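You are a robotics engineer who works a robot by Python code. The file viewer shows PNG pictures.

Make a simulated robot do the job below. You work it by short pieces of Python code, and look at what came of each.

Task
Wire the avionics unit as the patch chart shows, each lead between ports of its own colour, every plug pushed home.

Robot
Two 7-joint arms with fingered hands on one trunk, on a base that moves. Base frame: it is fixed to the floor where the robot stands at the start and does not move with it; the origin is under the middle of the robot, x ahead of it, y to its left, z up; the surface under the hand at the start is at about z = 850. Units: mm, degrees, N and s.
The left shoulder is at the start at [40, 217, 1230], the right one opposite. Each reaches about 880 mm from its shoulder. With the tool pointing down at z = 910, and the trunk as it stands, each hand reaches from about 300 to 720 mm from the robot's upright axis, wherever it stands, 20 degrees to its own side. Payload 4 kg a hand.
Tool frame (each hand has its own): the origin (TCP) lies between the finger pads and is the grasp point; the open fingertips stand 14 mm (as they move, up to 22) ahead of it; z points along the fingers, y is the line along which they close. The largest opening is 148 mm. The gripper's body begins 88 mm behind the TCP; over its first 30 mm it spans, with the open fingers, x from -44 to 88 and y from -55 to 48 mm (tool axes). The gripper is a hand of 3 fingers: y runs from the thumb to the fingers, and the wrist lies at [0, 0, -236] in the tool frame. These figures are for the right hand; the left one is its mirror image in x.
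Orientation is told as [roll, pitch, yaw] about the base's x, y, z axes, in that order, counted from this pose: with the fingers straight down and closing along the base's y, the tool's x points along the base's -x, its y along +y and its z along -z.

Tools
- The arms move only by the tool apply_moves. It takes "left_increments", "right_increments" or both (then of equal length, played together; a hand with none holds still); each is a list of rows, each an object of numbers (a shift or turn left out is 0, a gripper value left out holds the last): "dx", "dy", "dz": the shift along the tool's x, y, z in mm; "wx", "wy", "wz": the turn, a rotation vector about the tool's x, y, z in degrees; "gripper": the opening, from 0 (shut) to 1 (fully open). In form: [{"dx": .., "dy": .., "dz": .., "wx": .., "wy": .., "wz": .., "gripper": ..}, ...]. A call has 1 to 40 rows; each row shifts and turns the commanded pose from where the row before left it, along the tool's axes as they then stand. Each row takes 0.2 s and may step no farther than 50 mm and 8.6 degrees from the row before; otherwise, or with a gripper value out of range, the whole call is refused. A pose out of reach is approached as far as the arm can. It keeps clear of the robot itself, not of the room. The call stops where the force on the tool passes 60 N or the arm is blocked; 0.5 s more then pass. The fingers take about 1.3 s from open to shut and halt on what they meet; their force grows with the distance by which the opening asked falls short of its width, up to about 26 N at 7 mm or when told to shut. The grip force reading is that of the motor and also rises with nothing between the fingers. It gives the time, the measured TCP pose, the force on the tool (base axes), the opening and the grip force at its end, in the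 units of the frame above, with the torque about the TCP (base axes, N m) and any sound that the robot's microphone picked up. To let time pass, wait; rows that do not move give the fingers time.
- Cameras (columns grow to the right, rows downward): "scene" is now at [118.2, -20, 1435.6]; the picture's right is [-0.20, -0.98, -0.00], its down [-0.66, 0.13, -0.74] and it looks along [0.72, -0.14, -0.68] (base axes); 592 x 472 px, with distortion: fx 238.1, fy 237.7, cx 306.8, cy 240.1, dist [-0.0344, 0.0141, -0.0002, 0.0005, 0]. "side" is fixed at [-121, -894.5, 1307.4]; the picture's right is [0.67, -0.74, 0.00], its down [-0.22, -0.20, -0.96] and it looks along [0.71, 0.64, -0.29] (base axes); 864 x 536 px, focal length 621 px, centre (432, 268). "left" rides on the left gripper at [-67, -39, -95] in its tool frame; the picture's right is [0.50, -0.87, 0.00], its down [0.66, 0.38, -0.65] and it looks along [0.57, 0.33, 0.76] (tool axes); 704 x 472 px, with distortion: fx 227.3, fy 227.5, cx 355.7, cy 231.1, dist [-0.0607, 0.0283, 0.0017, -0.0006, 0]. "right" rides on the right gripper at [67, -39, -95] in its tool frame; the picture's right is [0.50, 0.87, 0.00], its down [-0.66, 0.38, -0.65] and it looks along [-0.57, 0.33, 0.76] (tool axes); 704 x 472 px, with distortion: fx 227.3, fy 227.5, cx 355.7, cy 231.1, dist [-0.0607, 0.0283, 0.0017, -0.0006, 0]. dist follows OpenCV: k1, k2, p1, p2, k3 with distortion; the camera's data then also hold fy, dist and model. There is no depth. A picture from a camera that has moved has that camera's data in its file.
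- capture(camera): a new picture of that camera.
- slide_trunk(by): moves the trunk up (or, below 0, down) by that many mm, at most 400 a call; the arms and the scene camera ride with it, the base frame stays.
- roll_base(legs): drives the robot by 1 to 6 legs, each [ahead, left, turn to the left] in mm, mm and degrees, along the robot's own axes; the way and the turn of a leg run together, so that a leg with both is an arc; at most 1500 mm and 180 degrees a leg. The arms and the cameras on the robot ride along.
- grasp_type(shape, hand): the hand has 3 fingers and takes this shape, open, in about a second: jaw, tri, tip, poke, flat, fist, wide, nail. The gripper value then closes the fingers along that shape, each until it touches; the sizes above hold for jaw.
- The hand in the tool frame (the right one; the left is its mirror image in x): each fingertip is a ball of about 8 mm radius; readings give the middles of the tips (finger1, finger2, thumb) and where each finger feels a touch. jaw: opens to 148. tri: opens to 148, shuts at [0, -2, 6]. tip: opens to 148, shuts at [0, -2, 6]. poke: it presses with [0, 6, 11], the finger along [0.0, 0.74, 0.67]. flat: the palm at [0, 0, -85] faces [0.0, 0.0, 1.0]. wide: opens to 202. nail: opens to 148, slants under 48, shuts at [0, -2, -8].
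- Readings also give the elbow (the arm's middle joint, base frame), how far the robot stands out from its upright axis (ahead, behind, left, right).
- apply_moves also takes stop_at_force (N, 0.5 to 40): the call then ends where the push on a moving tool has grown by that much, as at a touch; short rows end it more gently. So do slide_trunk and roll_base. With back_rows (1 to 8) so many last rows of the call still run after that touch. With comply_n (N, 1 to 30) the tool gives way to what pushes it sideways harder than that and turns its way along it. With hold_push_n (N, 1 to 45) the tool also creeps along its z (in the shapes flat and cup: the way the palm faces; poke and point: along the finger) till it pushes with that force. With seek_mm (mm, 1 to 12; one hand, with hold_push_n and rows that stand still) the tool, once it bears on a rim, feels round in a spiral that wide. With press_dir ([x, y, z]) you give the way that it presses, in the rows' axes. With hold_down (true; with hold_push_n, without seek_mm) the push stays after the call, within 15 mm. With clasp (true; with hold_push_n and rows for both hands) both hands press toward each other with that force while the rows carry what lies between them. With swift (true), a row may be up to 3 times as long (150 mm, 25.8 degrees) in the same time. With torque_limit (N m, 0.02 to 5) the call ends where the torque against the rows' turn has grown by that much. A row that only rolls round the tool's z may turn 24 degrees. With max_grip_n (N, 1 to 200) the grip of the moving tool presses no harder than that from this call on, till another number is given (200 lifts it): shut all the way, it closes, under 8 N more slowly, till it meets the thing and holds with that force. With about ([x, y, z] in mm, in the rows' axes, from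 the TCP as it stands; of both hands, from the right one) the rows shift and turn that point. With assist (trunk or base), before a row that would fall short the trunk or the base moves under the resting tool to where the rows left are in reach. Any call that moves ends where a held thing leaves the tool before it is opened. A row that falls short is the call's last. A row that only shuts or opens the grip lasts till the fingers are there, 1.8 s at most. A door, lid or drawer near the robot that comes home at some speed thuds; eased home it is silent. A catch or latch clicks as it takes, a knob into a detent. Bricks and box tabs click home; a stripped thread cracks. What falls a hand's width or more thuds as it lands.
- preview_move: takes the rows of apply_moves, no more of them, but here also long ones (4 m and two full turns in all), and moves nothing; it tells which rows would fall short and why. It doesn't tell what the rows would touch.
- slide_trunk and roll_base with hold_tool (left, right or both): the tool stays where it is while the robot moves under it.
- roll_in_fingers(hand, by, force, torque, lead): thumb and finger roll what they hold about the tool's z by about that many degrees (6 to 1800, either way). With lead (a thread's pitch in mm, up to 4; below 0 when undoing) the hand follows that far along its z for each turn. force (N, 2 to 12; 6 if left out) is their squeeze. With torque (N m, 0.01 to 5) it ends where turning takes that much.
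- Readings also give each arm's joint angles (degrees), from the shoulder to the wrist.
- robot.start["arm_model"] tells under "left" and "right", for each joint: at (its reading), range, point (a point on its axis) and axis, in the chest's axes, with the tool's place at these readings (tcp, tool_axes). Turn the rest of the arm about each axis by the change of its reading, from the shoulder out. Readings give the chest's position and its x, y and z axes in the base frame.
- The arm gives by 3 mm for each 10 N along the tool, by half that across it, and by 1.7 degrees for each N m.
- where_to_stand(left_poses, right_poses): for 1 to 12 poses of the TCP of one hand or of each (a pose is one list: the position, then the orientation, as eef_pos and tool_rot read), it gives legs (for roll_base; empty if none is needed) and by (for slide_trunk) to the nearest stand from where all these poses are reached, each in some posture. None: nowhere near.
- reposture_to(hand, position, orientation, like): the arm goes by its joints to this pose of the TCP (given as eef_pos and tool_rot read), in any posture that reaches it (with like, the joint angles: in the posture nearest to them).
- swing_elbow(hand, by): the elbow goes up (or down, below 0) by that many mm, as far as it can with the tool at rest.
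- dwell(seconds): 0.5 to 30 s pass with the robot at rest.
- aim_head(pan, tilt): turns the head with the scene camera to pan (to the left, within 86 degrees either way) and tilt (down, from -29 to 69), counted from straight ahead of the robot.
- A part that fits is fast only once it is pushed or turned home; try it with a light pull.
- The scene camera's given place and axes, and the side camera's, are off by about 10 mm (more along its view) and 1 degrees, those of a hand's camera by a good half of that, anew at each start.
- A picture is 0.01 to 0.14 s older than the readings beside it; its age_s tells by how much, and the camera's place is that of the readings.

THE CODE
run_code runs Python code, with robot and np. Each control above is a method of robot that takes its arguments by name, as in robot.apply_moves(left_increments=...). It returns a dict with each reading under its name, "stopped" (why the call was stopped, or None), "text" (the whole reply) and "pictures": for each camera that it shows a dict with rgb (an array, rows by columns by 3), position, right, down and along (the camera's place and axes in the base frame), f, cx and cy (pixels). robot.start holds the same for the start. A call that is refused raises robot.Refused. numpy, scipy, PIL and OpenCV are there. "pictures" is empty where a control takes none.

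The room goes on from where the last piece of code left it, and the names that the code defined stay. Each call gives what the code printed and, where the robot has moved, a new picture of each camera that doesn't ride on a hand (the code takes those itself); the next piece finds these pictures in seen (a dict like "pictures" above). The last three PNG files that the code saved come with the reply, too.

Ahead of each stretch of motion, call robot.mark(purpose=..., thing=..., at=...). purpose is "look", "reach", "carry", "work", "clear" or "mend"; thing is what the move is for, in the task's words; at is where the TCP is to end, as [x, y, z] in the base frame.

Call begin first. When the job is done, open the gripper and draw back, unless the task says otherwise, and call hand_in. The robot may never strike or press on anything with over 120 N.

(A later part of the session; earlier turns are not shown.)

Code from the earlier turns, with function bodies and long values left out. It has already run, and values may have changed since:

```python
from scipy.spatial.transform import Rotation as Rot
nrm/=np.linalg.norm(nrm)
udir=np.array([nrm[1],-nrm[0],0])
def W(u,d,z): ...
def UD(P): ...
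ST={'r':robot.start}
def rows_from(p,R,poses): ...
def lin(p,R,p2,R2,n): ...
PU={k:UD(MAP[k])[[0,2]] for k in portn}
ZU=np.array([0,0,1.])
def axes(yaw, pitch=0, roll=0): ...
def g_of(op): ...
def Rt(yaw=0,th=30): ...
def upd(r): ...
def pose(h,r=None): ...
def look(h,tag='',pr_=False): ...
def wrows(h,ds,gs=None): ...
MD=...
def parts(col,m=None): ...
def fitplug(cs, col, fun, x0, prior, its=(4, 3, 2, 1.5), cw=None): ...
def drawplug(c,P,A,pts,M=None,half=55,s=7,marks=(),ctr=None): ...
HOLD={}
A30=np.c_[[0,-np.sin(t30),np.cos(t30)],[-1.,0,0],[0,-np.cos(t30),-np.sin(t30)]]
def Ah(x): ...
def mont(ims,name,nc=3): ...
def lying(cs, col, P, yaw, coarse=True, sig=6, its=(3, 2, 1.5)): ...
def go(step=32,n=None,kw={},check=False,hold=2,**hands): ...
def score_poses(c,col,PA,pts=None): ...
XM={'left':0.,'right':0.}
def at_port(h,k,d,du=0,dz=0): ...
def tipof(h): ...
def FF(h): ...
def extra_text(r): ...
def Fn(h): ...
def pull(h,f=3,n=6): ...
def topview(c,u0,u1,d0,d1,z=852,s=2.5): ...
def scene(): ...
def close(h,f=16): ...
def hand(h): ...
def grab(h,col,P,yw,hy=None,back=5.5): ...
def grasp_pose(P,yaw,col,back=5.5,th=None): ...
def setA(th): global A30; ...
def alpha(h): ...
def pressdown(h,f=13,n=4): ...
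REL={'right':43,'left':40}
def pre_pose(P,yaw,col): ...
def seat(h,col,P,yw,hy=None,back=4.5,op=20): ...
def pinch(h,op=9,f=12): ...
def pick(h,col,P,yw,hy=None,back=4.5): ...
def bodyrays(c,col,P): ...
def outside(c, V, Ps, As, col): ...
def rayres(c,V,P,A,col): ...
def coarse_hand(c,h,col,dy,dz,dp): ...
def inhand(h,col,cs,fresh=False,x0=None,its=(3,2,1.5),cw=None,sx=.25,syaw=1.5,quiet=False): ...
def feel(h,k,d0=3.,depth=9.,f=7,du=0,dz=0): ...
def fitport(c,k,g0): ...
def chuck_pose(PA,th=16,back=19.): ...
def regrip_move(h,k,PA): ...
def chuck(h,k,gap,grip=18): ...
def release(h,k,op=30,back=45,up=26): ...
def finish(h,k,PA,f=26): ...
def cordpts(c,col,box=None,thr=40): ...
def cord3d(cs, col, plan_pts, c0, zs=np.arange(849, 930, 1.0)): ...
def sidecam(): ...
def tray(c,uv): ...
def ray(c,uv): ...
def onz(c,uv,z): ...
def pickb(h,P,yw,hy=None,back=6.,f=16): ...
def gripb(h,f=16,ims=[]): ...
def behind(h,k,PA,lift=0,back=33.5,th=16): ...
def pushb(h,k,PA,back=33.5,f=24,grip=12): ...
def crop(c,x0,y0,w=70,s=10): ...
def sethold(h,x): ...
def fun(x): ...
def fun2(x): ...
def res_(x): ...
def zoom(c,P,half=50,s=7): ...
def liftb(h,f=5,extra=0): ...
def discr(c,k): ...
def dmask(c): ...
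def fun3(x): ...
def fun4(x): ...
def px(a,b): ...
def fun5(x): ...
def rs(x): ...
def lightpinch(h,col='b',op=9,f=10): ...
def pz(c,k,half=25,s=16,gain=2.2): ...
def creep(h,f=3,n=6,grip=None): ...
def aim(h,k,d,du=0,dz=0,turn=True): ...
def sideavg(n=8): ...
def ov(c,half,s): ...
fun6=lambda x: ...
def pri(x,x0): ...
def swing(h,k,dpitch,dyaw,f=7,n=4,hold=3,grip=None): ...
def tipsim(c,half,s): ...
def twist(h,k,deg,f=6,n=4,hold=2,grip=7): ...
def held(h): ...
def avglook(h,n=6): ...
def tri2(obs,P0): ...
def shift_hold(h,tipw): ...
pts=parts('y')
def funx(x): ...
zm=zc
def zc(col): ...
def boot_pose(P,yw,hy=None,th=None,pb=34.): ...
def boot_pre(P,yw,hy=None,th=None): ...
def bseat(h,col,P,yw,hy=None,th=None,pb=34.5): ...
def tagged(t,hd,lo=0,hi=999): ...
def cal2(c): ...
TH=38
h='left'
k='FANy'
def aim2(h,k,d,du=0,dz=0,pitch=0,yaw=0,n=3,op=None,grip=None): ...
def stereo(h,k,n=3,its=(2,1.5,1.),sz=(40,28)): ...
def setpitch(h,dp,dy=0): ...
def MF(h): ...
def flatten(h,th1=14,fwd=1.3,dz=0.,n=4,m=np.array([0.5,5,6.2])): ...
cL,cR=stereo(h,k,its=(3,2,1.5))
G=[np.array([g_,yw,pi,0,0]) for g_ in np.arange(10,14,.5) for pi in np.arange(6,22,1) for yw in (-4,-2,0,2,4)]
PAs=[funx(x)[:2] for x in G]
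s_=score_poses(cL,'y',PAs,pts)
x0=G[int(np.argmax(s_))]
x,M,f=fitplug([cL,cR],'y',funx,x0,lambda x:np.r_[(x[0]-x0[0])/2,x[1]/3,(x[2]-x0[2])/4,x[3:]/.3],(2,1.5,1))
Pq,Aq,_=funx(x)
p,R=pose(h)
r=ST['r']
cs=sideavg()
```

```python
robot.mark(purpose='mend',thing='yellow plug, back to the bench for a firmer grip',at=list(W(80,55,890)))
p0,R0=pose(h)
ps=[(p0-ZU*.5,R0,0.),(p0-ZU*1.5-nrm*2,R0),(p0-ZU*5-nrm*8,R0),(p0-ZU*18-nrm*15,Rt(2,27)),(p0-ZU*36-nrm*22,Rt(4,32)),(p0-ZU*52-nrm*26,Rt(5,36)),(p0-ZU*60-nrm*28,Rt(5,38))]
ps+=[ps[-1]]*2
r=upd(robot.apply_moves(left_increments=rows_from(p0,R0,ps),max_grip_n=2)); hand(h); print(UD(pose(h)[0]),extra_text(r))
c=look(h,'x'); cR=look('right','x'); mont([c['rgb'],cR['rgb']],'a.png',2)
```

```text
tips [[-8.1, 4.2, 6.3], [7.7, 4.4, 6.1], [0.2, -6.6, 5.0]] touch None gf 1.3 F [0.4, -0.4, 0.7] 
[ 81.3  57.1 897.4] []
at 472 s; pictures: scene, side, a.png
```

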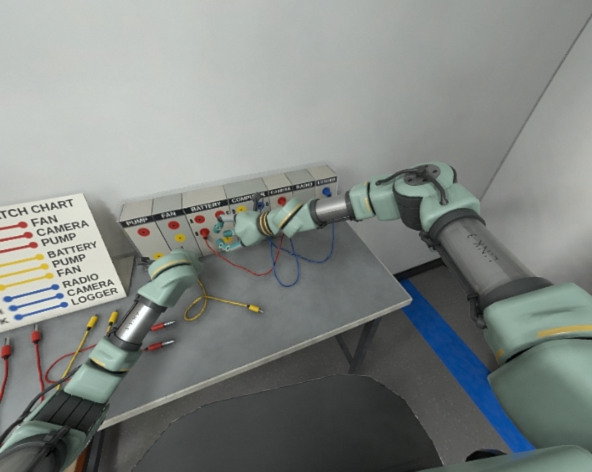

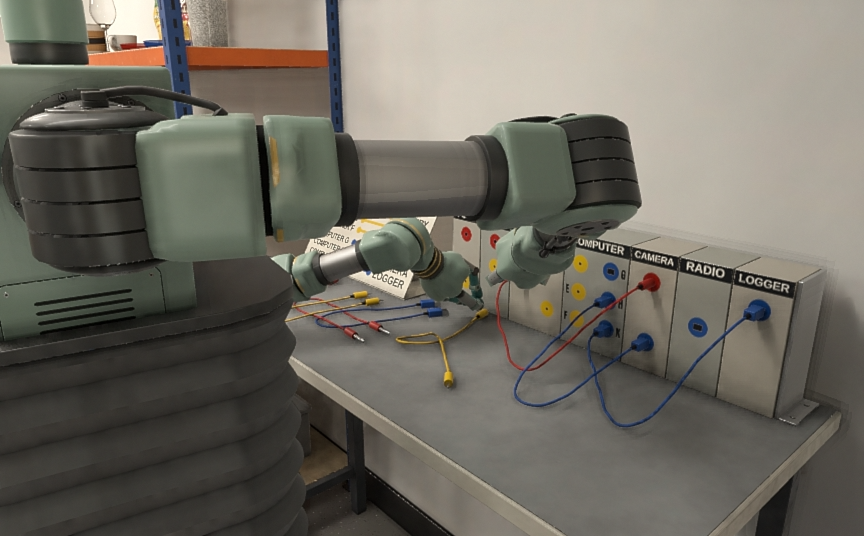

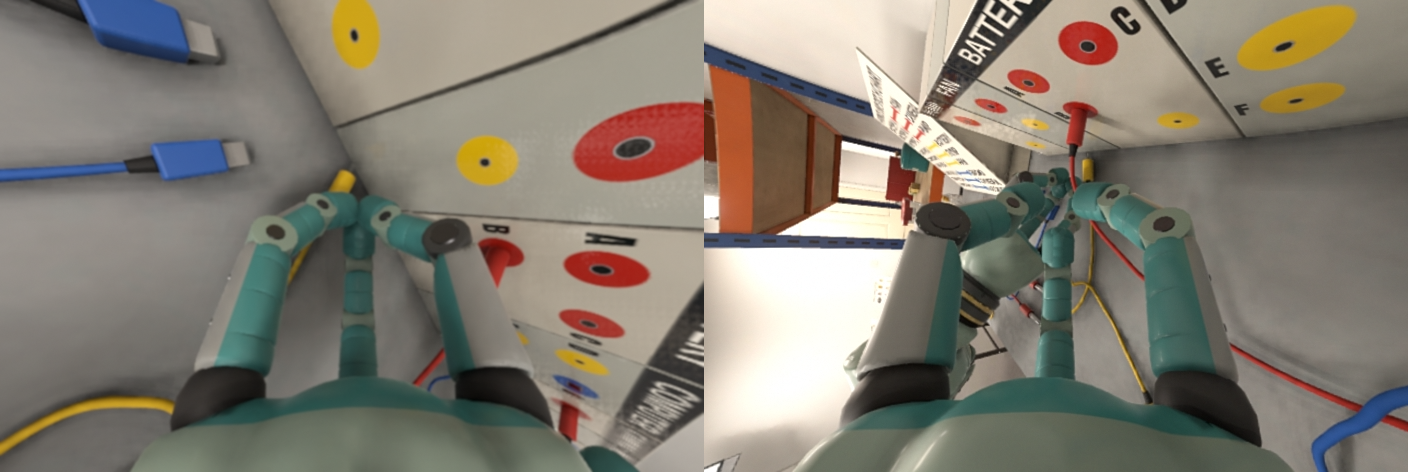

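```python
XM['left']=1.2
def pick2(h,col,P,yw,hy=None,back=7.,op=20,th=38,lift=None,pre=True):
    global TH
    TH=th; REL[h]=th; HOLD.pop(h,None); hy=yw if hy is None else hy
    p,R=grasp_pose(P,hy,col,back); G_=P-axes(yw)[:,0]*back; p[:2]=(G_-R@np.array([0,8,6.]))[:2]
    p0,R0=pose(h); n=max(2,int(np.ceil(np.linalg.norm(p+ZU*12-p0)/10)),int(np.ceil(np.degrees(Rot.from_matrix(R0.T@R).magnitude())/7)))
    ps=lin(p0,R0,p+ZU*12,R,n)+[(p+ZU*6,R),(p+ZU*1.5,R),(p,R),(p,R)]; ps[0]=ps[0]+(g_of(op),)
    r=upd(robot.apply_moves(**{h+'_increments':rows_from(p0,R0,ps)},max_grip_n=2))
    if 'short' in r['text']: print(extra_text(r))
    c=look(h,'seat'); P2,yw2,ims=lying([c],col,P,yw,coarse=False); pp,RR=pose(h)
    off=axes(yw2).T@(P2-(pp+RR@[0,8,6.])); print('seat: plug from pinch',off,'z',(pp[2]-p[2]).round(1),'touch',r.get(h+'_touch'),'F',r[h+'_wrist_force'])
    if not(abs(off[0]-back)<3 and abs(off[1])<3 and pp[2]<p[2]+4): return False,ims
    pressdown(h,12,4)
    r=upd(robot.apply_moves(**{h+'_increments':wrows(h,[-ZU*.4,0*ZU,0*ZU,0*ZU],[g_of(9),None,None,None])},max_grip_n=3)); hand(h)
    lift=np.zeros(3) if lift is None else lift
    r=upd(robot.apply_moves(**{h+'_increments':wrows(h,[ZU*3,ZU*4+lift*.05,ZU*6+lift*.2,ZU*8+lift*.4,ZU*6+lift*.35,0*ZU,0*ZU])},max_grip_n=2.5)); hand(h)
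    if not held(h): return False,ims
    c=look(h,'held'); ims+=inhand(h,col,[c],fresh=True); alpha(h); return True,ims
Pb,yb,ims=lying([c,cR],'y',W(78,27,856),19); mont(ims,'b.png')
robot.mark(purpose='mend',thing='dropped yellow plug',at=list(Pb+ZU*12))
ok,ims=pick2(h,'y',Pb,yb,min(yb,15),lift=-nrm*10); print(ok); mont(ims,'a.png')
```

```text
lying y [ 75.7  28.8 855.5] 17.3 n [87, 134]
lying y [ 75.5  28.8 855.5] 16.5 n [114]
seat: plug from pinch [ 7.5 -0.8 -2.8] z 0.7 touch [[-18.1, 15.1, 10.7], [18.0, 14.7, 11.2], None] F [-0.9, -0.2, 2.5]
 tips [[-15.4, 7.2, 5.5], [15.1, 6.2, 5.9], [-0.7, -18.4, 6.0]] touch [[-18.2, 12.4, 9.8], [17.5, 12.8, 11.1], None] gf 0.1 F [-1.4, -0.4, 11.0] 
 tips [[-12.8, 3.9, 4.8], [12.8, 2.9, 5.3], [0.4, -11.9, 4.5]] touch [[-10.9, 7.1, 6.4], [9.8, 6.7, 6.8], [-1.5, -7.2, 9.1]] gf 3.1 F [0.4, 0.3, 5.8] 
STOPPED: stopped in row 5 (left hand): the held thing left the tool; the commanded pose is now the measured one
 tips [[-12.8, 7.4, 7.2], [13.1, 6.7, 7.5], [-0.4, -12.1, 5.6]] touch [[-6.1, 7.6, 7.7], [7.2, 7.8, 8.4], None] gf 0.1 F [-0.3, 0.5, -0.2] 
left in tool [ 1.6 -1.4 26.1 -1.2 -5.4  0. ] n [77] | tip udz [ 69.    5.1 858.1] ypr [13.6 -5.4  0.2]
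 tips from plug front (along, side, up) [-20.4   1.    2.9] thumb [-11.6   1.8  20. ] gap 25.9
True
at 478 s; pictures: scene, side, b.png, a.png
```

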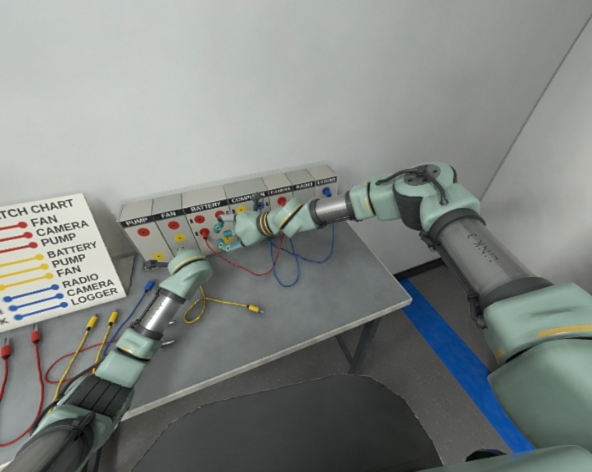

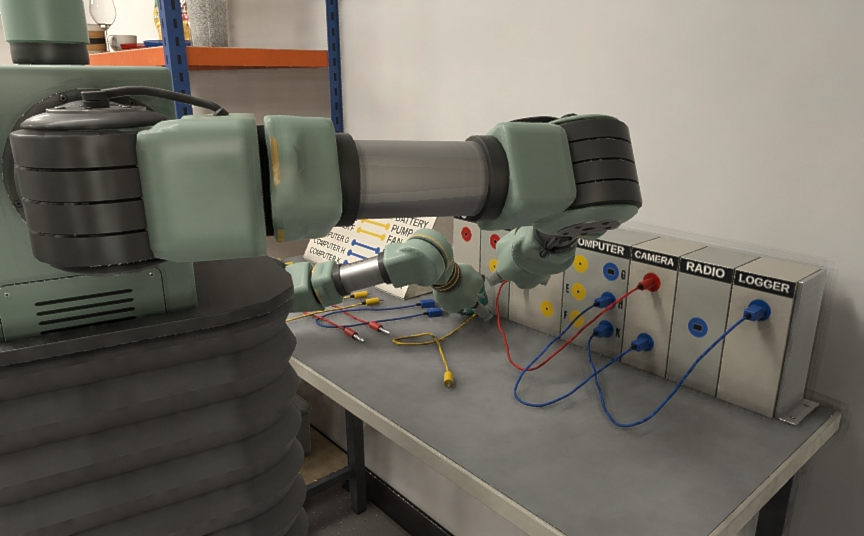

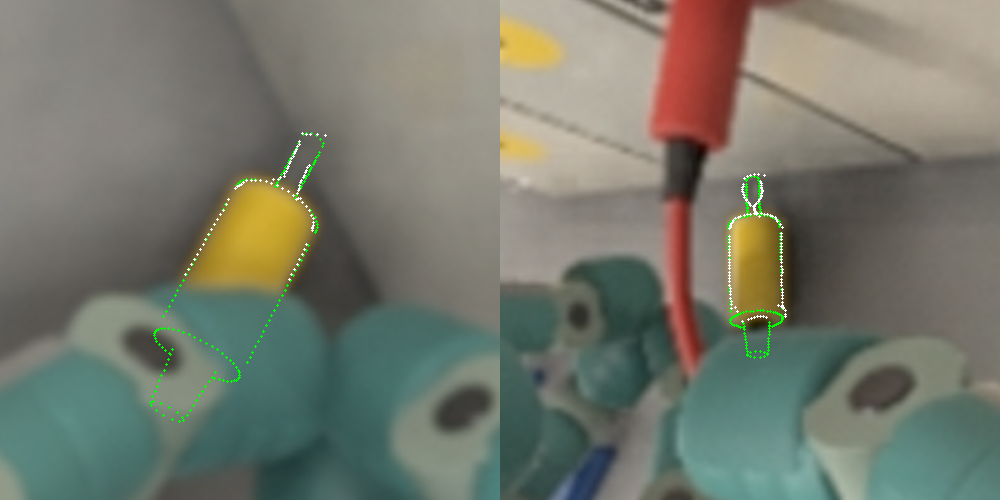

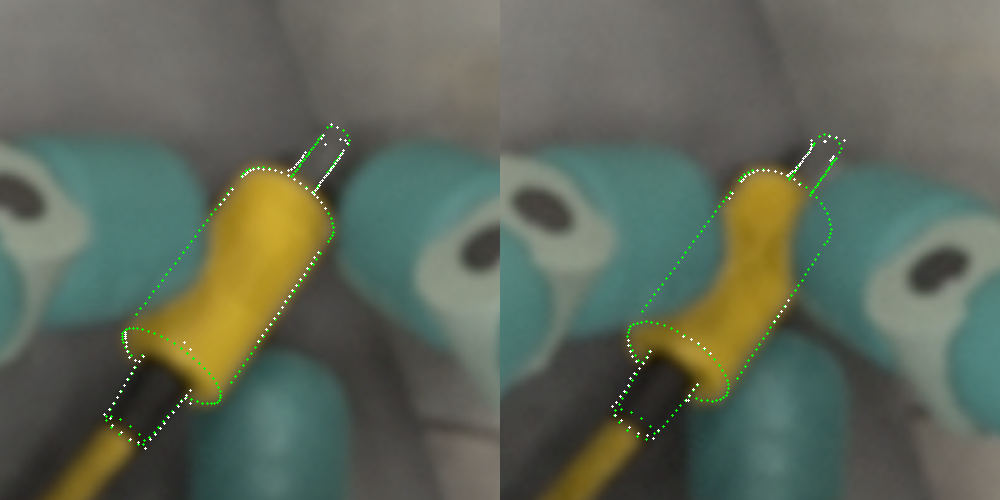

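```python
x=HOLD[h]['x'].copy(); setpitch(h,0); x[4]=-1; x[1]=-2.6; x[2]=25.2; sethold(h,x)
pl,Rl=at_port(h,'B',7,0,20); print(UD(pl))
robot.mark(purpose='carry',thing='yellow plug: rest it on the seated red plug to get the fingers under it',at=list(pl))
pr0,Rr0=pose('right')
r=go(left=dict(wp=[(W(80,56,915),Rt(6,38)),(W(100,54,975),Rl),(pl+ZU*3-udir*12,Rl),(pl,Rl)]),right=dict(wp=[(W(285,96,1012),Rr0)]),step=26,check=True); hand(h)
def stereo2(h,k,du=0,dz=0,n=2,its=(3,2,1.5),half=(50,35)):
    o='right' if h=='left' else 'left'; c1=avglook(h,n); c2=avglook(o,n); col=HOLD[h]['col']
    inhand(h,col,[c1],quiet=True)
    inhand(h,col,[c1,c2],x0=HOLD[h]['x'],its=its,sx=.8,syaw=2); alpha(h); print('tip-target',UD(tipof(h))-[PU[k][0]+du,0,PU[k][1]+dz],'F',MF(h))
    p,R=pose(h); P=p+R@HOLD[h]['P']; A=R@HOLD[h]['A']
    mont([drawplug(c_,P,A,parts(col),half=hf,s=350//hf) for c_,hf in zip((c1,c2),half)],'a.png',2); return c1,c2
cL,cR=stereo2(h,'B',0,14,half=(70,50))
```

```text
[150.9  42.2 980.2]
 tips [[-11.7, 5.2, 6.1], [12.1, 5.7, 6.6], [-0.4, -12.1, 5.6]] touch [[-6.5, 7.2, 6.8], [6.9, 6.7, 6.9], None] gf 0.0 F [-0.4, -0.5, -0.2] 
left in tool [ 1.6 -2.8 25.9  0.2 -0.3 -0. ] n [68, 77] | tip udz [149.4   6.8 967. ] ypr [1.6 0.9 0.2]
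 tips from plug front (along, side, up) [-20.5   1.5   5.4] thumb [-10.3   2.   19.8] gap 23.8
tip-target [-2.6  6.8  5.9] F [ 0.  -0.2  0. ]
at 482 s; pictures: scene, side, a.png
```

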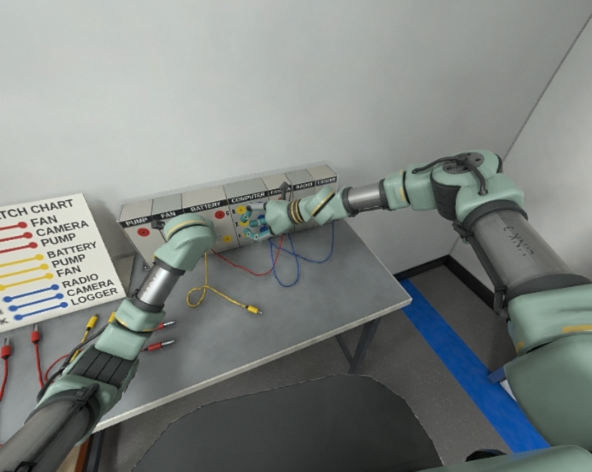

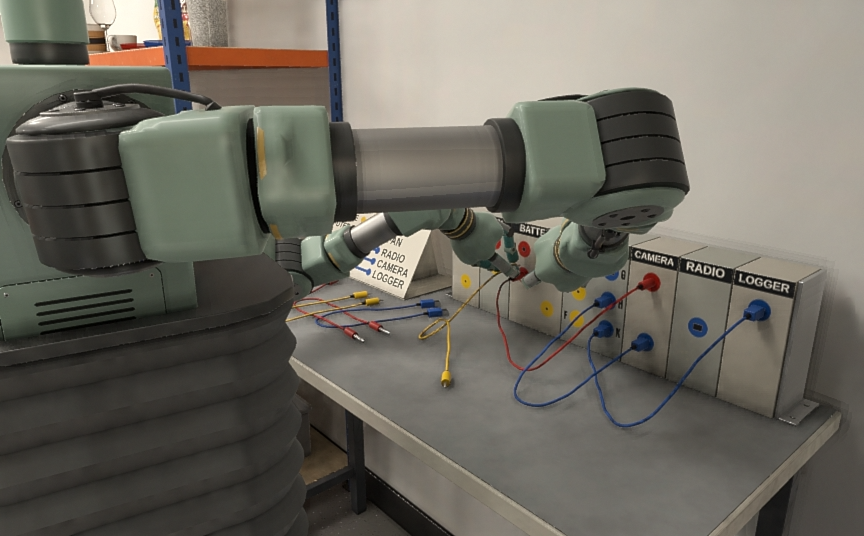

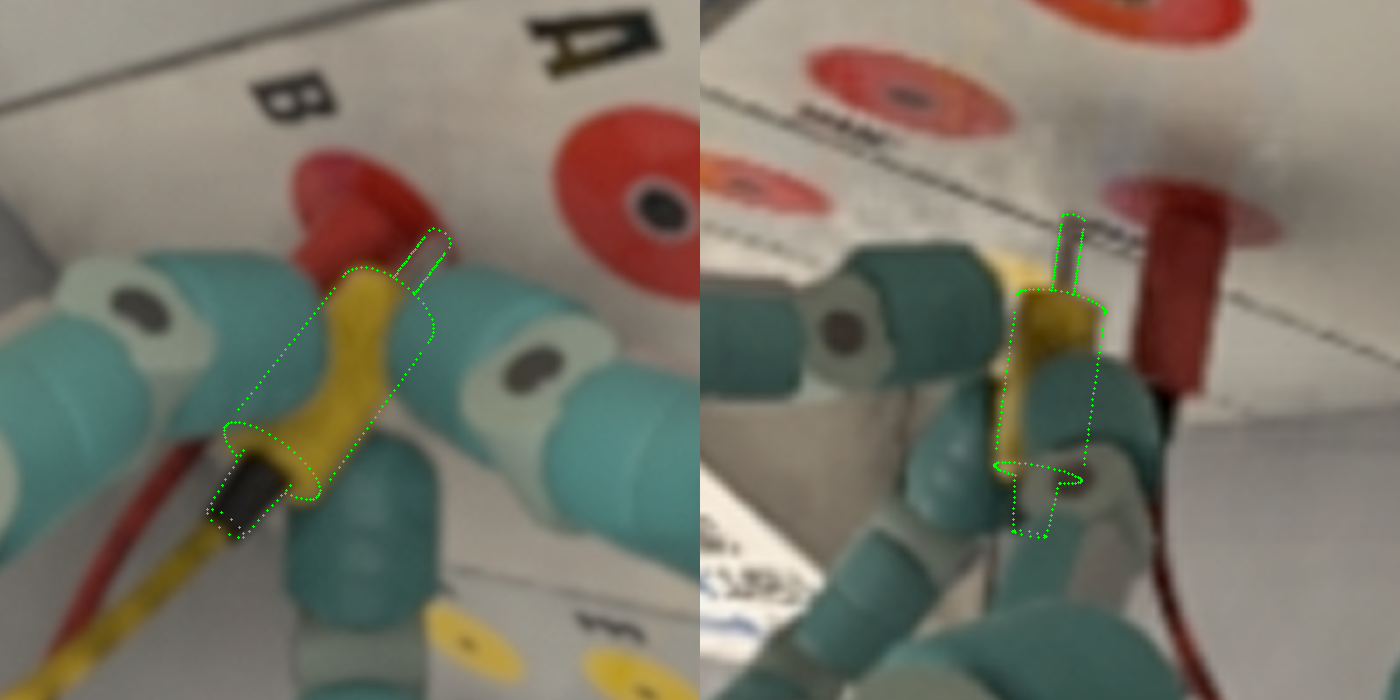

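```python
mm=np.array([0.2,5.5,6.3])
def about_m(p,R,dth,dv,m=mm):
    sg=1 if (R@Rot.from_euler('x',1,degrees=True).as_matrix())[2,2]<R[2,2] else -1
    R2=R@Rot.from_euler('x',sg*dth,degrees=True).as_matrix(); return p+R@m+dv-R2@m,R2
def rest_on(h,ks,top=14.,pb=19.,dtip=1.4):
    H=HOLD[h]; p0,R0=pose(h); Rl=axes(0)@H['A'].T; qt=H['P']-H['A'][:,0]*pb
    pl=W(PU[ks][0],dtip+MD[H['col']]['pl']+pb,PU[ks][1]+top)-Rl@qt
    th=np.degrees(np.arcsin(-Rl[2,2])); dth=48-th
    pa,Ra=about_m(pl,Rl,dth,ZU*5.)
    ps=lin(p0,R0,pa,Ra,3)+[(pa-ZU*s_,Ra) for s_ in (2.5,5,7.5)]+[about_m(pa,Ra,-4,-ZU*9.5)]*3
    r=upd(robot.apply_moves(**{h+'_increments':rows_from(p0,R0,ps)})); hand(h); print('mean',MF(h),'rows',len(ps))
    return pl,Rl,(pl+Rl@H['P'],axes(0))
def rehold(h,PA):
    p,R=pose(h); th=np.degrees(np.arcsin(-R[2,2])); REL[h]=th; setA(th); e=Rot.from_matrix(A30.T@R.T@PA[1]).as_euler('ZYX',degrees=True)*[1,-1,1]
    sethold(h,np.r_[R.T@(PA[0]-p),e])
robot.mark(purpose='work',thing='yellow plug: fingers slide under it while it rests on the red plug',at=list(at_port(h,'B',1.4,0,7)[0]))
pl,Rl,PA=rest_on(h,'B'); look(h,'x'); rehold(h,PA)
cL,cR=stereo2(h,'B',0,14,half=(70,50))
```

```text
tips [[-11.7, 5.2, 6.1], [12.1, 5.7, 6.6], [-0.4, -12.1, 5.6]] touch [[-6.2, 5.4, 5.7], [7.3, 6.0, 7.2], None] gf 0.0 F [-0.7, -0.4, 3.7] 
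mean [0.3 0.3 3.9] rows 9
left in tool [ 2.2 -5.4 23.9  0.8  3.8  0. ] n [58, 69] | tip udz [153.5   2.1 960.8] ypr [ 0.3  3.8 -0. ]
 tips from plug front (along, side, up) [-19.8   2.3   5.7] thumb [-7.3  2.7 18. ] gap 23.8
tip-target [ 1.6  2.1 -0.3] F [0.3 0.3 3.9]
at 484 s; pictures: scene, side, a.png
```

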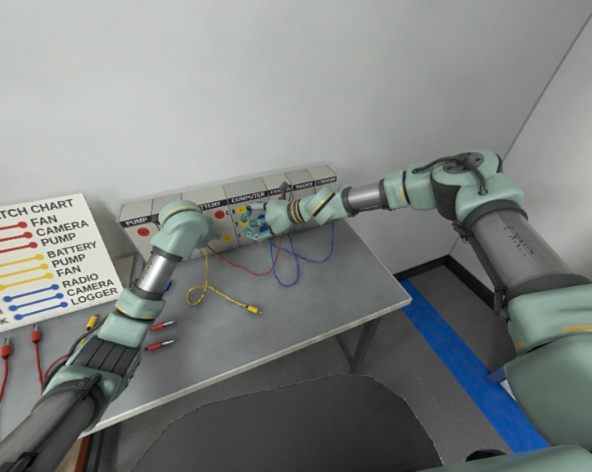

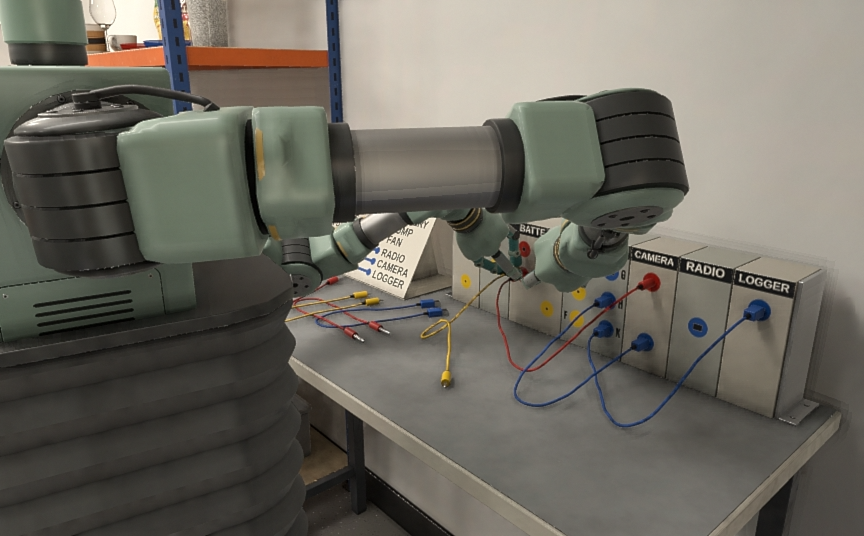

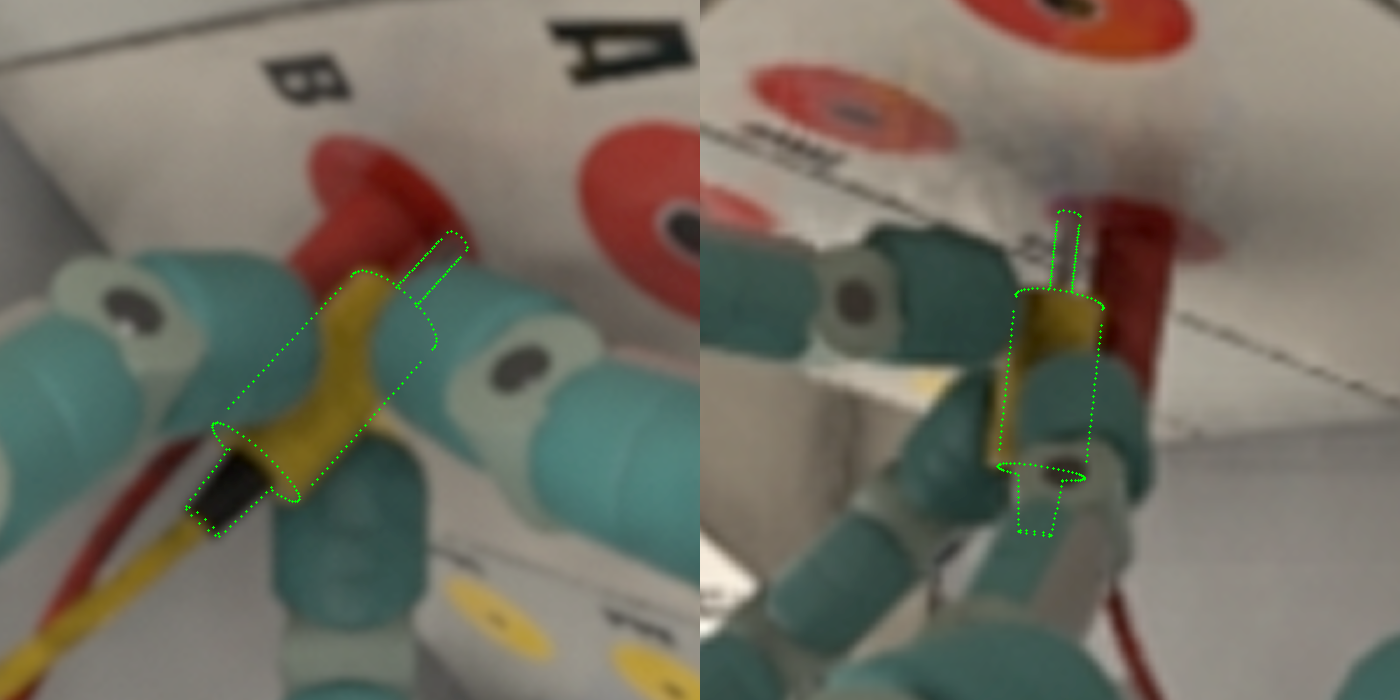

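```python
p0,R0=pose(h); print(np.degrees(np.arcsin(-R0[2,2])))
ps=[about_m(p0,R0,3,-ZU*1.5-udir*.8),about_m(p0,R0,4,-ZU*3.3-udir*1.2),about_m(p0,R0,3,-ZU*5-udir*1.2)]; ps+=[ps[-1]]*3
r=upd(robot.apply_moves(left_increments=rows_from(p0,R0,ps))); hand(h); print('mean',MF(h))
look(h,'x'); rehold(h,(PA[0],axes(0,4)))
cL,cR=stereo2(h,'B',0,14,half=(70,50))
```

```text
43.8498438451993
 tips [[-12.0, 4.3, 5.9], [12.4, 5.2, 6.3], [0.3, -12.6, 6.4]] touch [[-7.3, 5.8, 5.4], [7.0, 5.1, 6.8], [0.1, -9.2, 10.8]] gf 0.1 F [-1.6, -0.6, 9.8] 
mean [0.1 0.9 9.8]
left in tool [ 0.4 -8.  20.4  4.1  9.4  0. ] n [78, 56] | tip udz [151.6   3.2 963.8] ypr [ 3.5  9.4 -0.1]
 tips from plug front (along, side, up) [-18.5   1.6   4.7] thumb [-4.   0.6 14.2] gap 24.4
tip-target [-0.4  3.2  2.7] F [0.1 0.9 9.8]
at 486 s; pictures: scene, side, a.png
```

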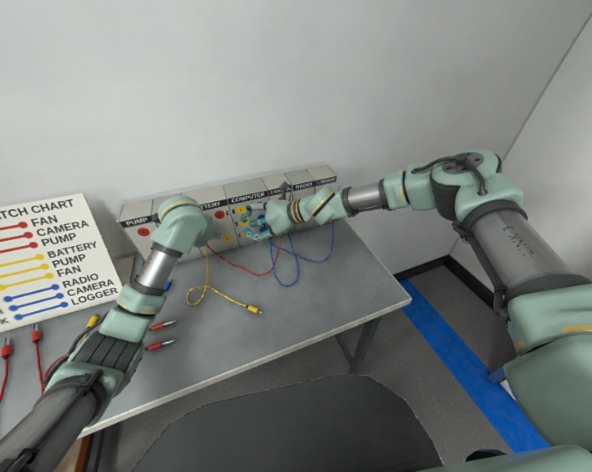

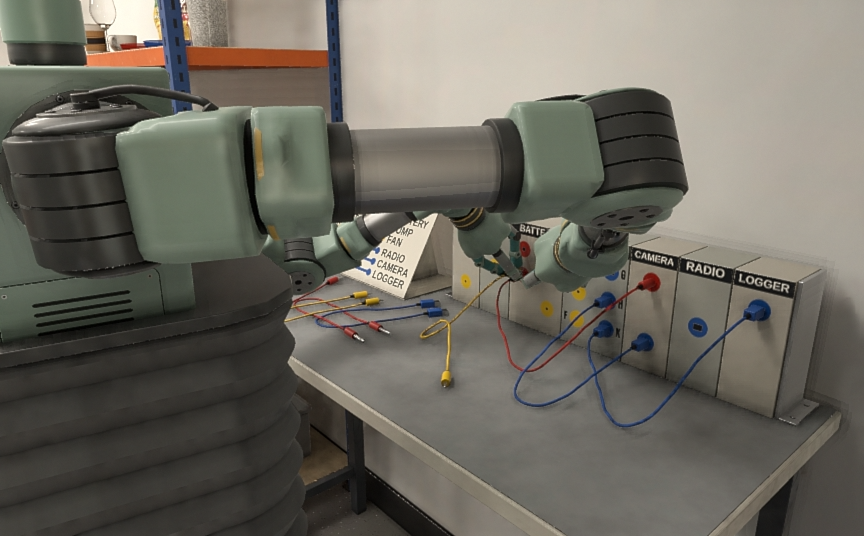

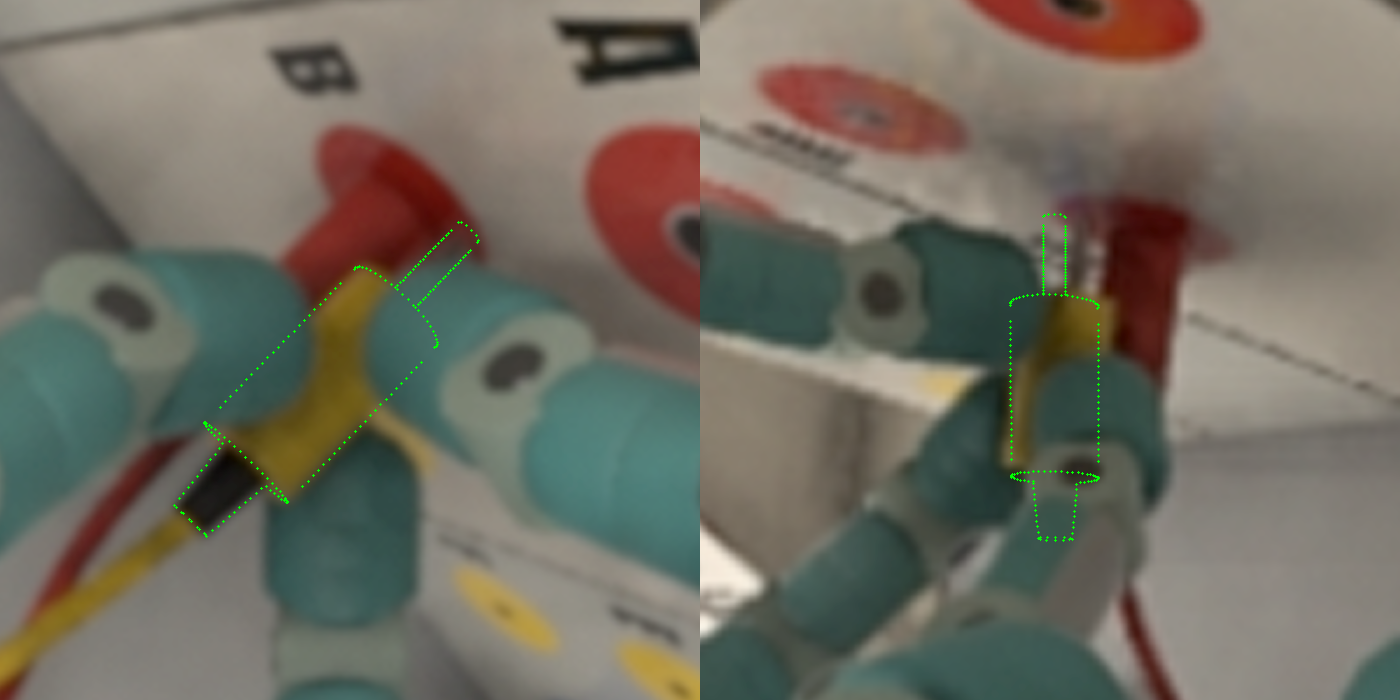

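```python
def under(h,grip=8,up=.8):
    p0,R0=pose(h); th0=np.degrees(np.arcsin(-R0[2,2])); Tt=lambda op:np.array([0,-8-.5*op,6.]); Mt=lambda op:np.array([0,4+.25*op,6.])
    T0=p0+R0@Tt(8.7); ps=[]
    for op,th,bk in [(12.3,th0-3,.4),(16,39,1.),(None,38,1.1),(12.5,32,1.9)]:
        R=about_m(p0,R0,th-th0,0*ZU)[1]; o_=16 if op is None else op
        ps.append((T0-nrm*bk+ZU*up-R@Tt(o_),R,None if op is None else g_of(op)))
    M=ps[-1][0]+ps[-1][1]@Mt(12.5)
    for op,th in [(0.,27),(None,22),(None,22),(None,22)]:
        R=about_m(p0,R0,th-th0,0*ZU)[1]; ps.append((M+ZU*.5-R@Mt(9),R,op))
    r=upd(robot.apply_moves(**{h+'_increments':rows_from(p0,R0,ps)},max_grip_n=grip)); hand(h); print('mean',MF(h))
under(h)
look(h,'x'); rehold(h,(PA[0]-nrm*1.,axes(0,0)))
cL,cR=stereo2(h,'B',0,14,half=(70,50))
```

```text
tips [[-12.2, 2.8, 4.1], [12.4, 4.0, 4.4], [0.5, -13.0, 4.5]] touch [[-6.1, 4.3, 5.3], [8.3, 4.4, 4.5], [0.3, -8.7, 8.4]] gf 7.9 F [-4.9, -0.7, 5.8] 
mean [1.5 4.3 5.8]
left in tool [ 1.1 -4.8 23.3  0.3  7.3 -0. ] n [33, 68] | tip udz [152.3   4.8 961.8] ypr [-0.1  7.3 -0.3]
 tips from plug front (along, side, up) [-20.6   1.1   2.3] thumb [-12.2   0.7  16.4] gap 24.6
tip-target [0.3 4.8 0.7] F [1.5 4.3 5.8]
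at 488 s; pictures: scene, side, a.png
```

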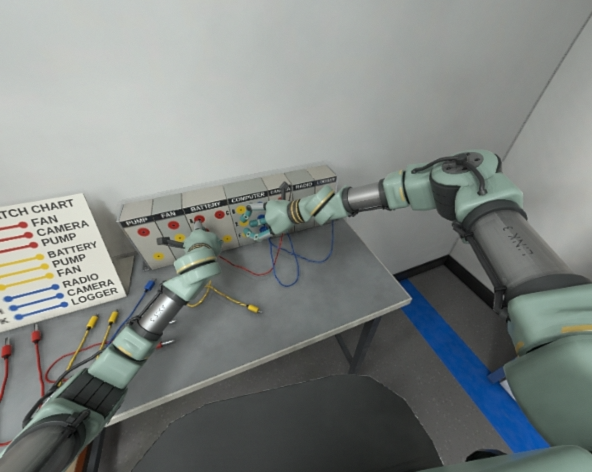

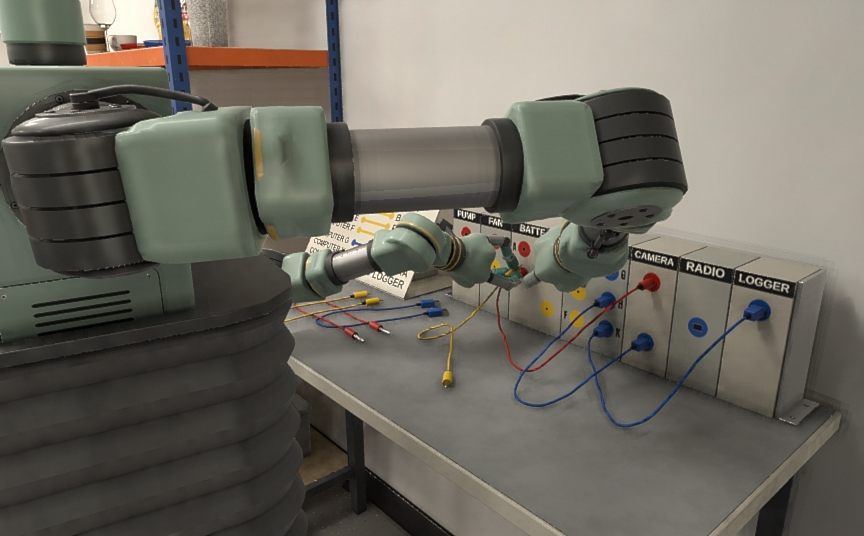

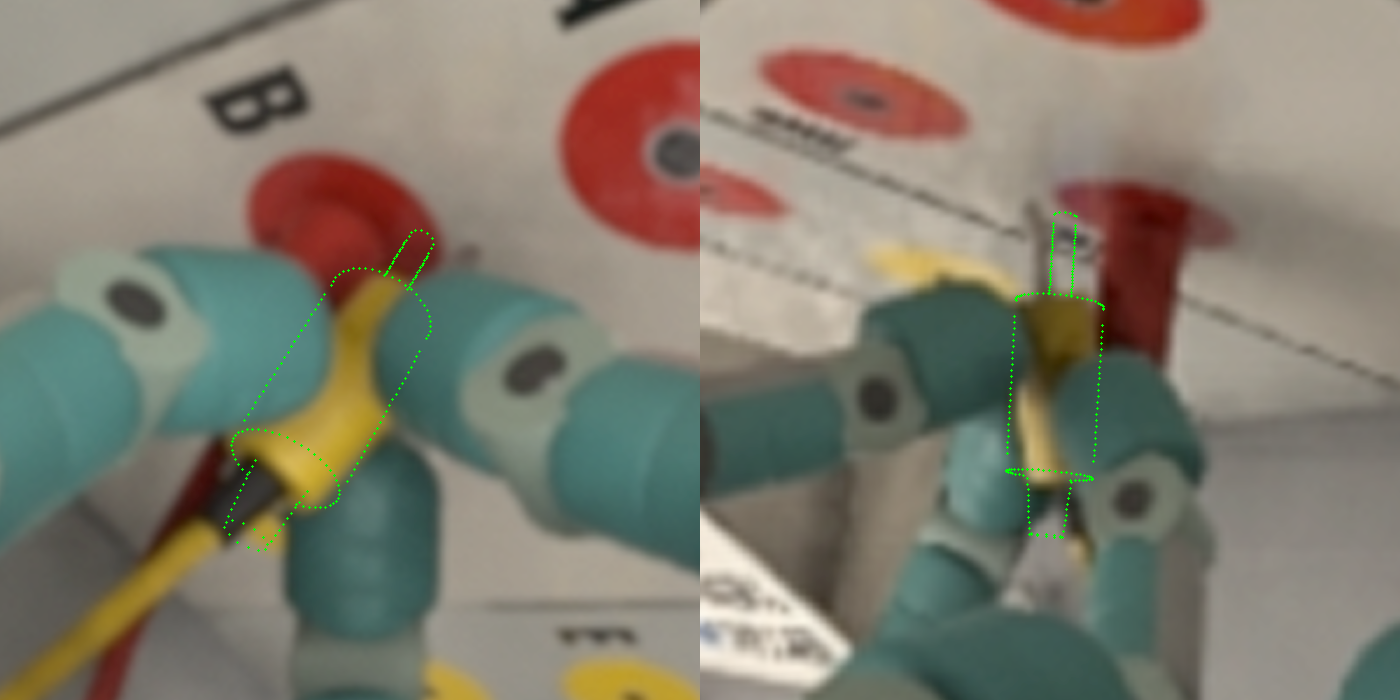

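```python
def stereo3(h,cs,k,du=0,dz=0,pit=np.arange(-10,30,3.),half=(70,50)):
    # coarse search over both cameras, then edge fit
    col=HOLD[h]['col']; p,R=pose(h); setA(REL[h]); x=HOLD[h]['x']; q0=x[:3]-Ah(x)[:,0]*15; X=[]
    for pi in pit:
        for dy in np.arange(-5,5.1,1.):
            for dzz in np.arange(-4,4.1,1.):
                A=Ah([0,0,0,0,pi,0]); P=q0+A[:,0]*(15+dzz)+A[:,2]*dy; X.append([XM[h],P[1],P[2],0,pi,0.])
    X=np.array(X); PAs=[(p+R@x_[:3],R@Ah(x_)) for x_ in X]; s_=sum(score_poses(c_,col,PAs) for c_ in cs); x0=X[int(np.argmax(s_))]
    inhand(h,col,cs,x0=x0,its=(2,1.5,1.2),sx=.7,syaw=2); alpha(h); H=HOLD[h]
    t=ST['r'].get(h+'_touch') or []; print(' touches',[(H['A'].T@(np.array(q)-H['P'])).round(1) for q in t if q is not None]); print('tip-target',UD(tipof(h))-[PU[k][0]+du,0,PU[k][1]+dz],'F',MF(h))
    mont([drawplug(c_,p+R@H['P'],R@H['A'],parts(col),half=hf,s=350//hf) for c_,hf in zip(cs,half)],'a.png',2)
stereo3(h,[cL,cR],'B',0,14)
```

```text
left in tool [-0.   1.3 23.8  2.2  4.2  0. ] n [53, 60] | tip udz [150.7   6.6 955.3] ypr [ 1.7  4.1 -0.3]
 tips from plug front (along, side, up) [-18.4   0.6   6.9] thumb [-10.9  -0.1  21.4] gap 24.6
 touches [array([-17.7,   6.8,   5.6]), array([-19. ,  -7.6,   5.9]), array([-9.3,  0.1, 15.8])]
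tip-target [-1.3  6.6 -5.8] F [1.5 4.3 5.8]
at 488 s; pictures: a.png
```

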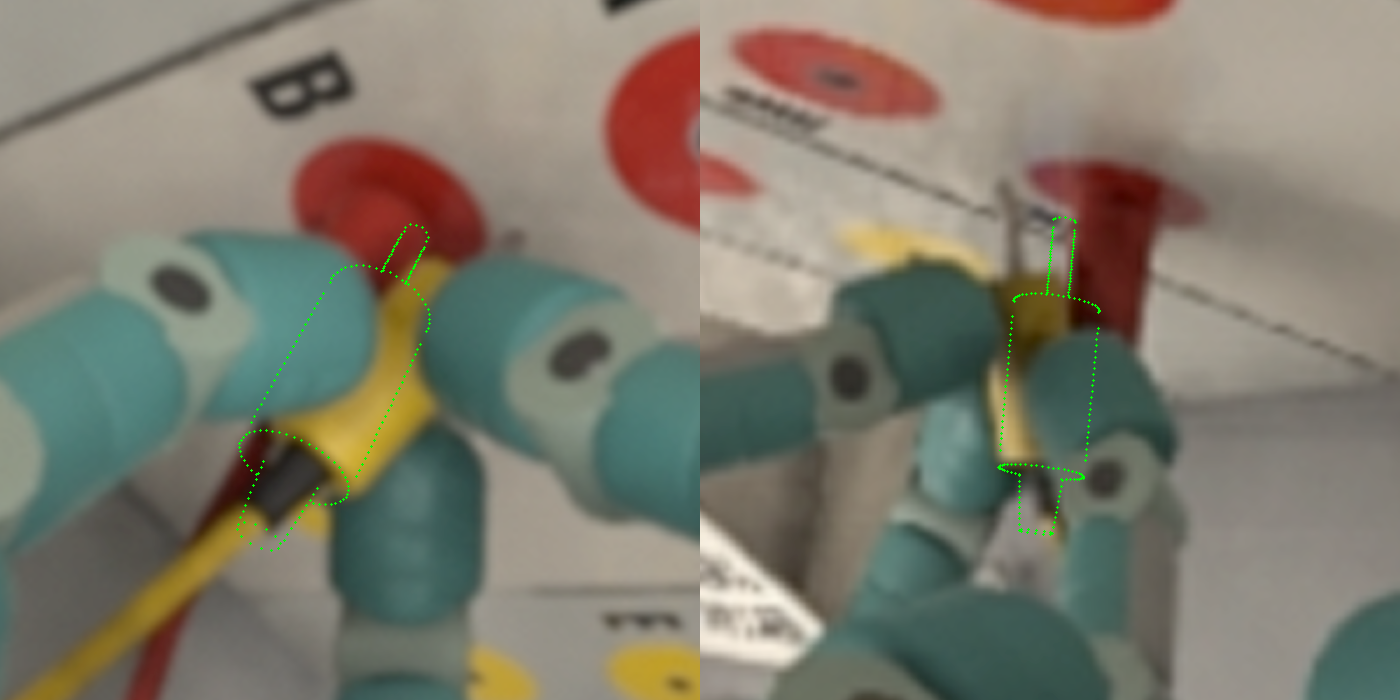

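```python
Q_=W(PU['B'][0],25,PU['B'][1]+14)
def gridim(c,P,half,s,gain=1.7):
    im=zm(c,P,half,s,gain); im[::100]=(255,255,0); im[:,::100]=(255,255,0); return im
mont([gridim(cL,Q_,50,7),gridim(cR,Q_,35,10)],'a.png',2)
```

```text
origin 313 156 scale 7
origin 292 109 scale 10
at 488 s; pictures: a.png
```

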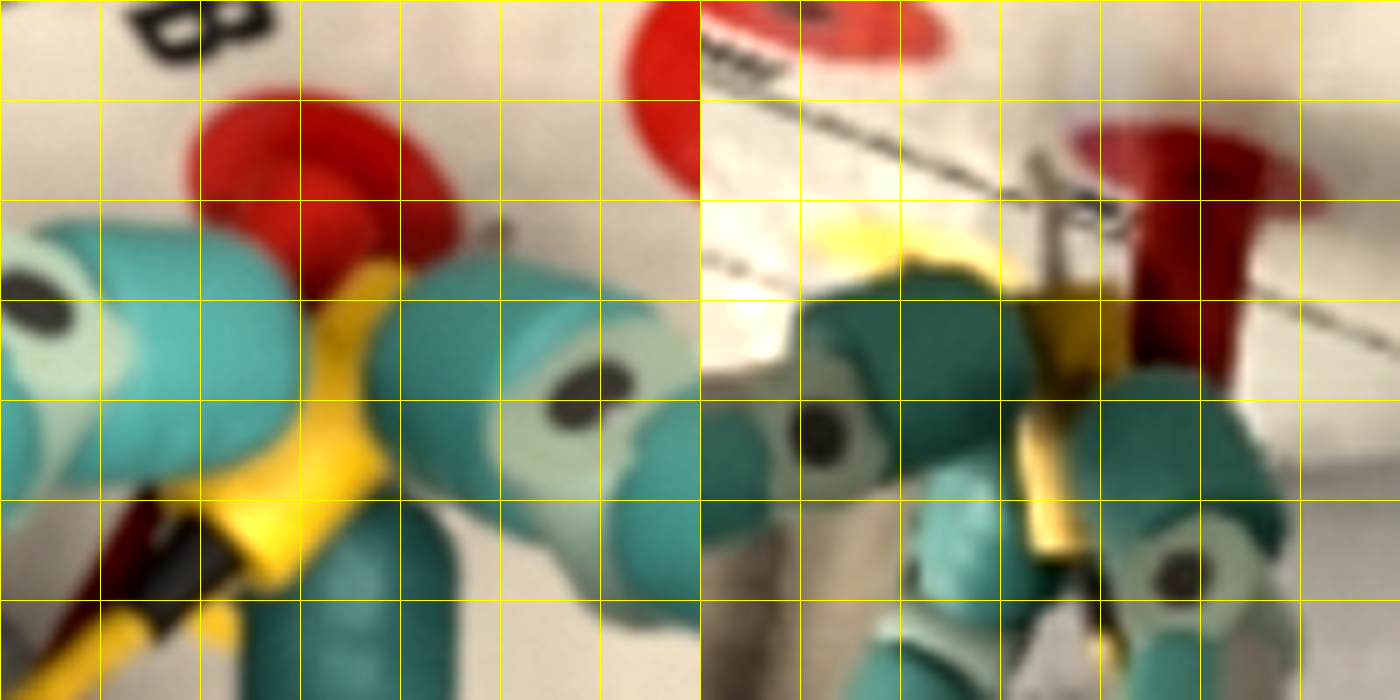

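```python
def px(o,s,x,y): return [o[0]+x/s-.5,o[1]+y/s-.5]
def manual(h,cs,tip,boot,k,du=0,dz=0,half=(70,50),refine=True):
    col=HOLD[h]['col']; q,e=tri2(list(zip(cs,tip)),tipof(h)); q2,e2=tri2(list(zip(cs,boot)),tipof(h)-nrm*45); a=(q-q2)/np.linalg.norm(q-q2)
    pit=np.degrees(np.arcsin(a[2])); yw=np.degrees(np.arctan2(-a@udir,a@nrm)); print('len',np.linalg.norm(q-q2),'pitch',pit,'yaw',yw,e,e2)
    rehold(h,(q-a*MD[col]['pl'],axes(yw,pit)))
    if refine: inhand(h,col,cs,x0=HOLD[h]['x'],its=(1.3,1.),sx=2,syaw=3)
    alpha(h); H=HOLD[h]; p,R=pose(h)
    t=ST['r'].get(h+'_touch') or []; print(' touches',[(H['A'].T@(np.array(q)-H['P'])).round(1) for q in t if q is not None]); print('tip-target',UD(tipof(h))-[PU[k][0]+du,0,PU[k][1]+dz],'F',MF(h))
    mont([drawplug(c_,p+R@H['P'],R@H['A'],parts(col),half=hf,s=350//hf) for c_,hf in zip(cs,half)],'a.png',2)
manual(h,[cL,cR],[px((313,156),7,497,232),px((292,109),10,345,168)],[px((313,156),7,142,622),px((292,109),10,410,632)],'B',0,14)
```

```text
len 49.92427396718272 pitch 22.275739195655433 yaw -2.135718545936011 [-0.1  0.1 -0.1 -0.2] [-0.1  0.1 -0.1 -0.3]
left in tool [ 3.1 -7.7 21.6 -1.7 22.7  0. ] n [39, 91] | tip udz [154.6   6.2 968.7] ypr [-2.1 22.7 -0.3]
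 tips from plug front (along, side, up) [-20.2   2.3   4.5] thumb [-8.4  2.1 15.9] gap 24.6
 touches [array([-20.3,   8.6,   3.2]), array([-20.5,  -5.9,   3.5]), array([-8.7,  2.4, 10.1])]
tip-target [2.6 6.2 7.6] F [1.5 4.3 5.8]
at 488 s; pictures: a.png
```

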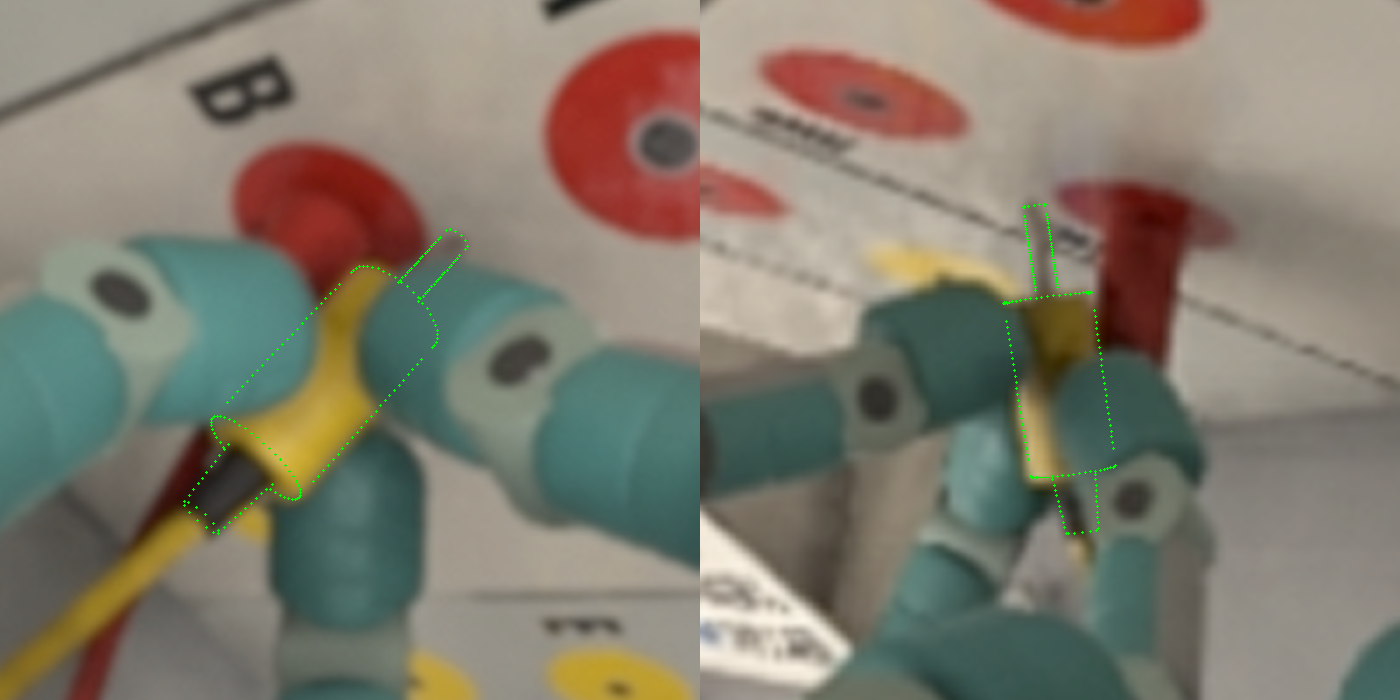

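```python
Tt=lambda op:np.array([0,-8-.5*op,6.])
p0,R0=pose(h); T0=p0+R0@np.array([0.,-13,5.2])-udir*.8
ps=[(T0-R0@Tt(op),R0,g_of(op)) for op in (14,18,22)]; ps+=[ps[-1][:2]]*3
r=upd(robot.apply_moves(left_increments=rows_from(p0,R0,ps))); hand(h); print('mean',MF(h))
cL=avglook(h,2); cR=avglook('right',2)
mont([gridim(cL,Q_,50,7),gridim(cR,Q_,35,10)],'a.png',2)
```

```text
tips [[-13.6, 4.8, 3.9], [14.9, 4.6, 3.8], [-0.2, -17.0, 4.7]] touch [None, [8.5, 2.3, 4.2], [1.5, -13.5, 7.2]] gf 0.2 F [-0.1, 1.1, 7.1] 
mean [ 0.1 -0.1  5.8]
origin 322 156 scale 7
origin 292 109 scale 10
at 489 s; pictures: scene, side, a.png
```

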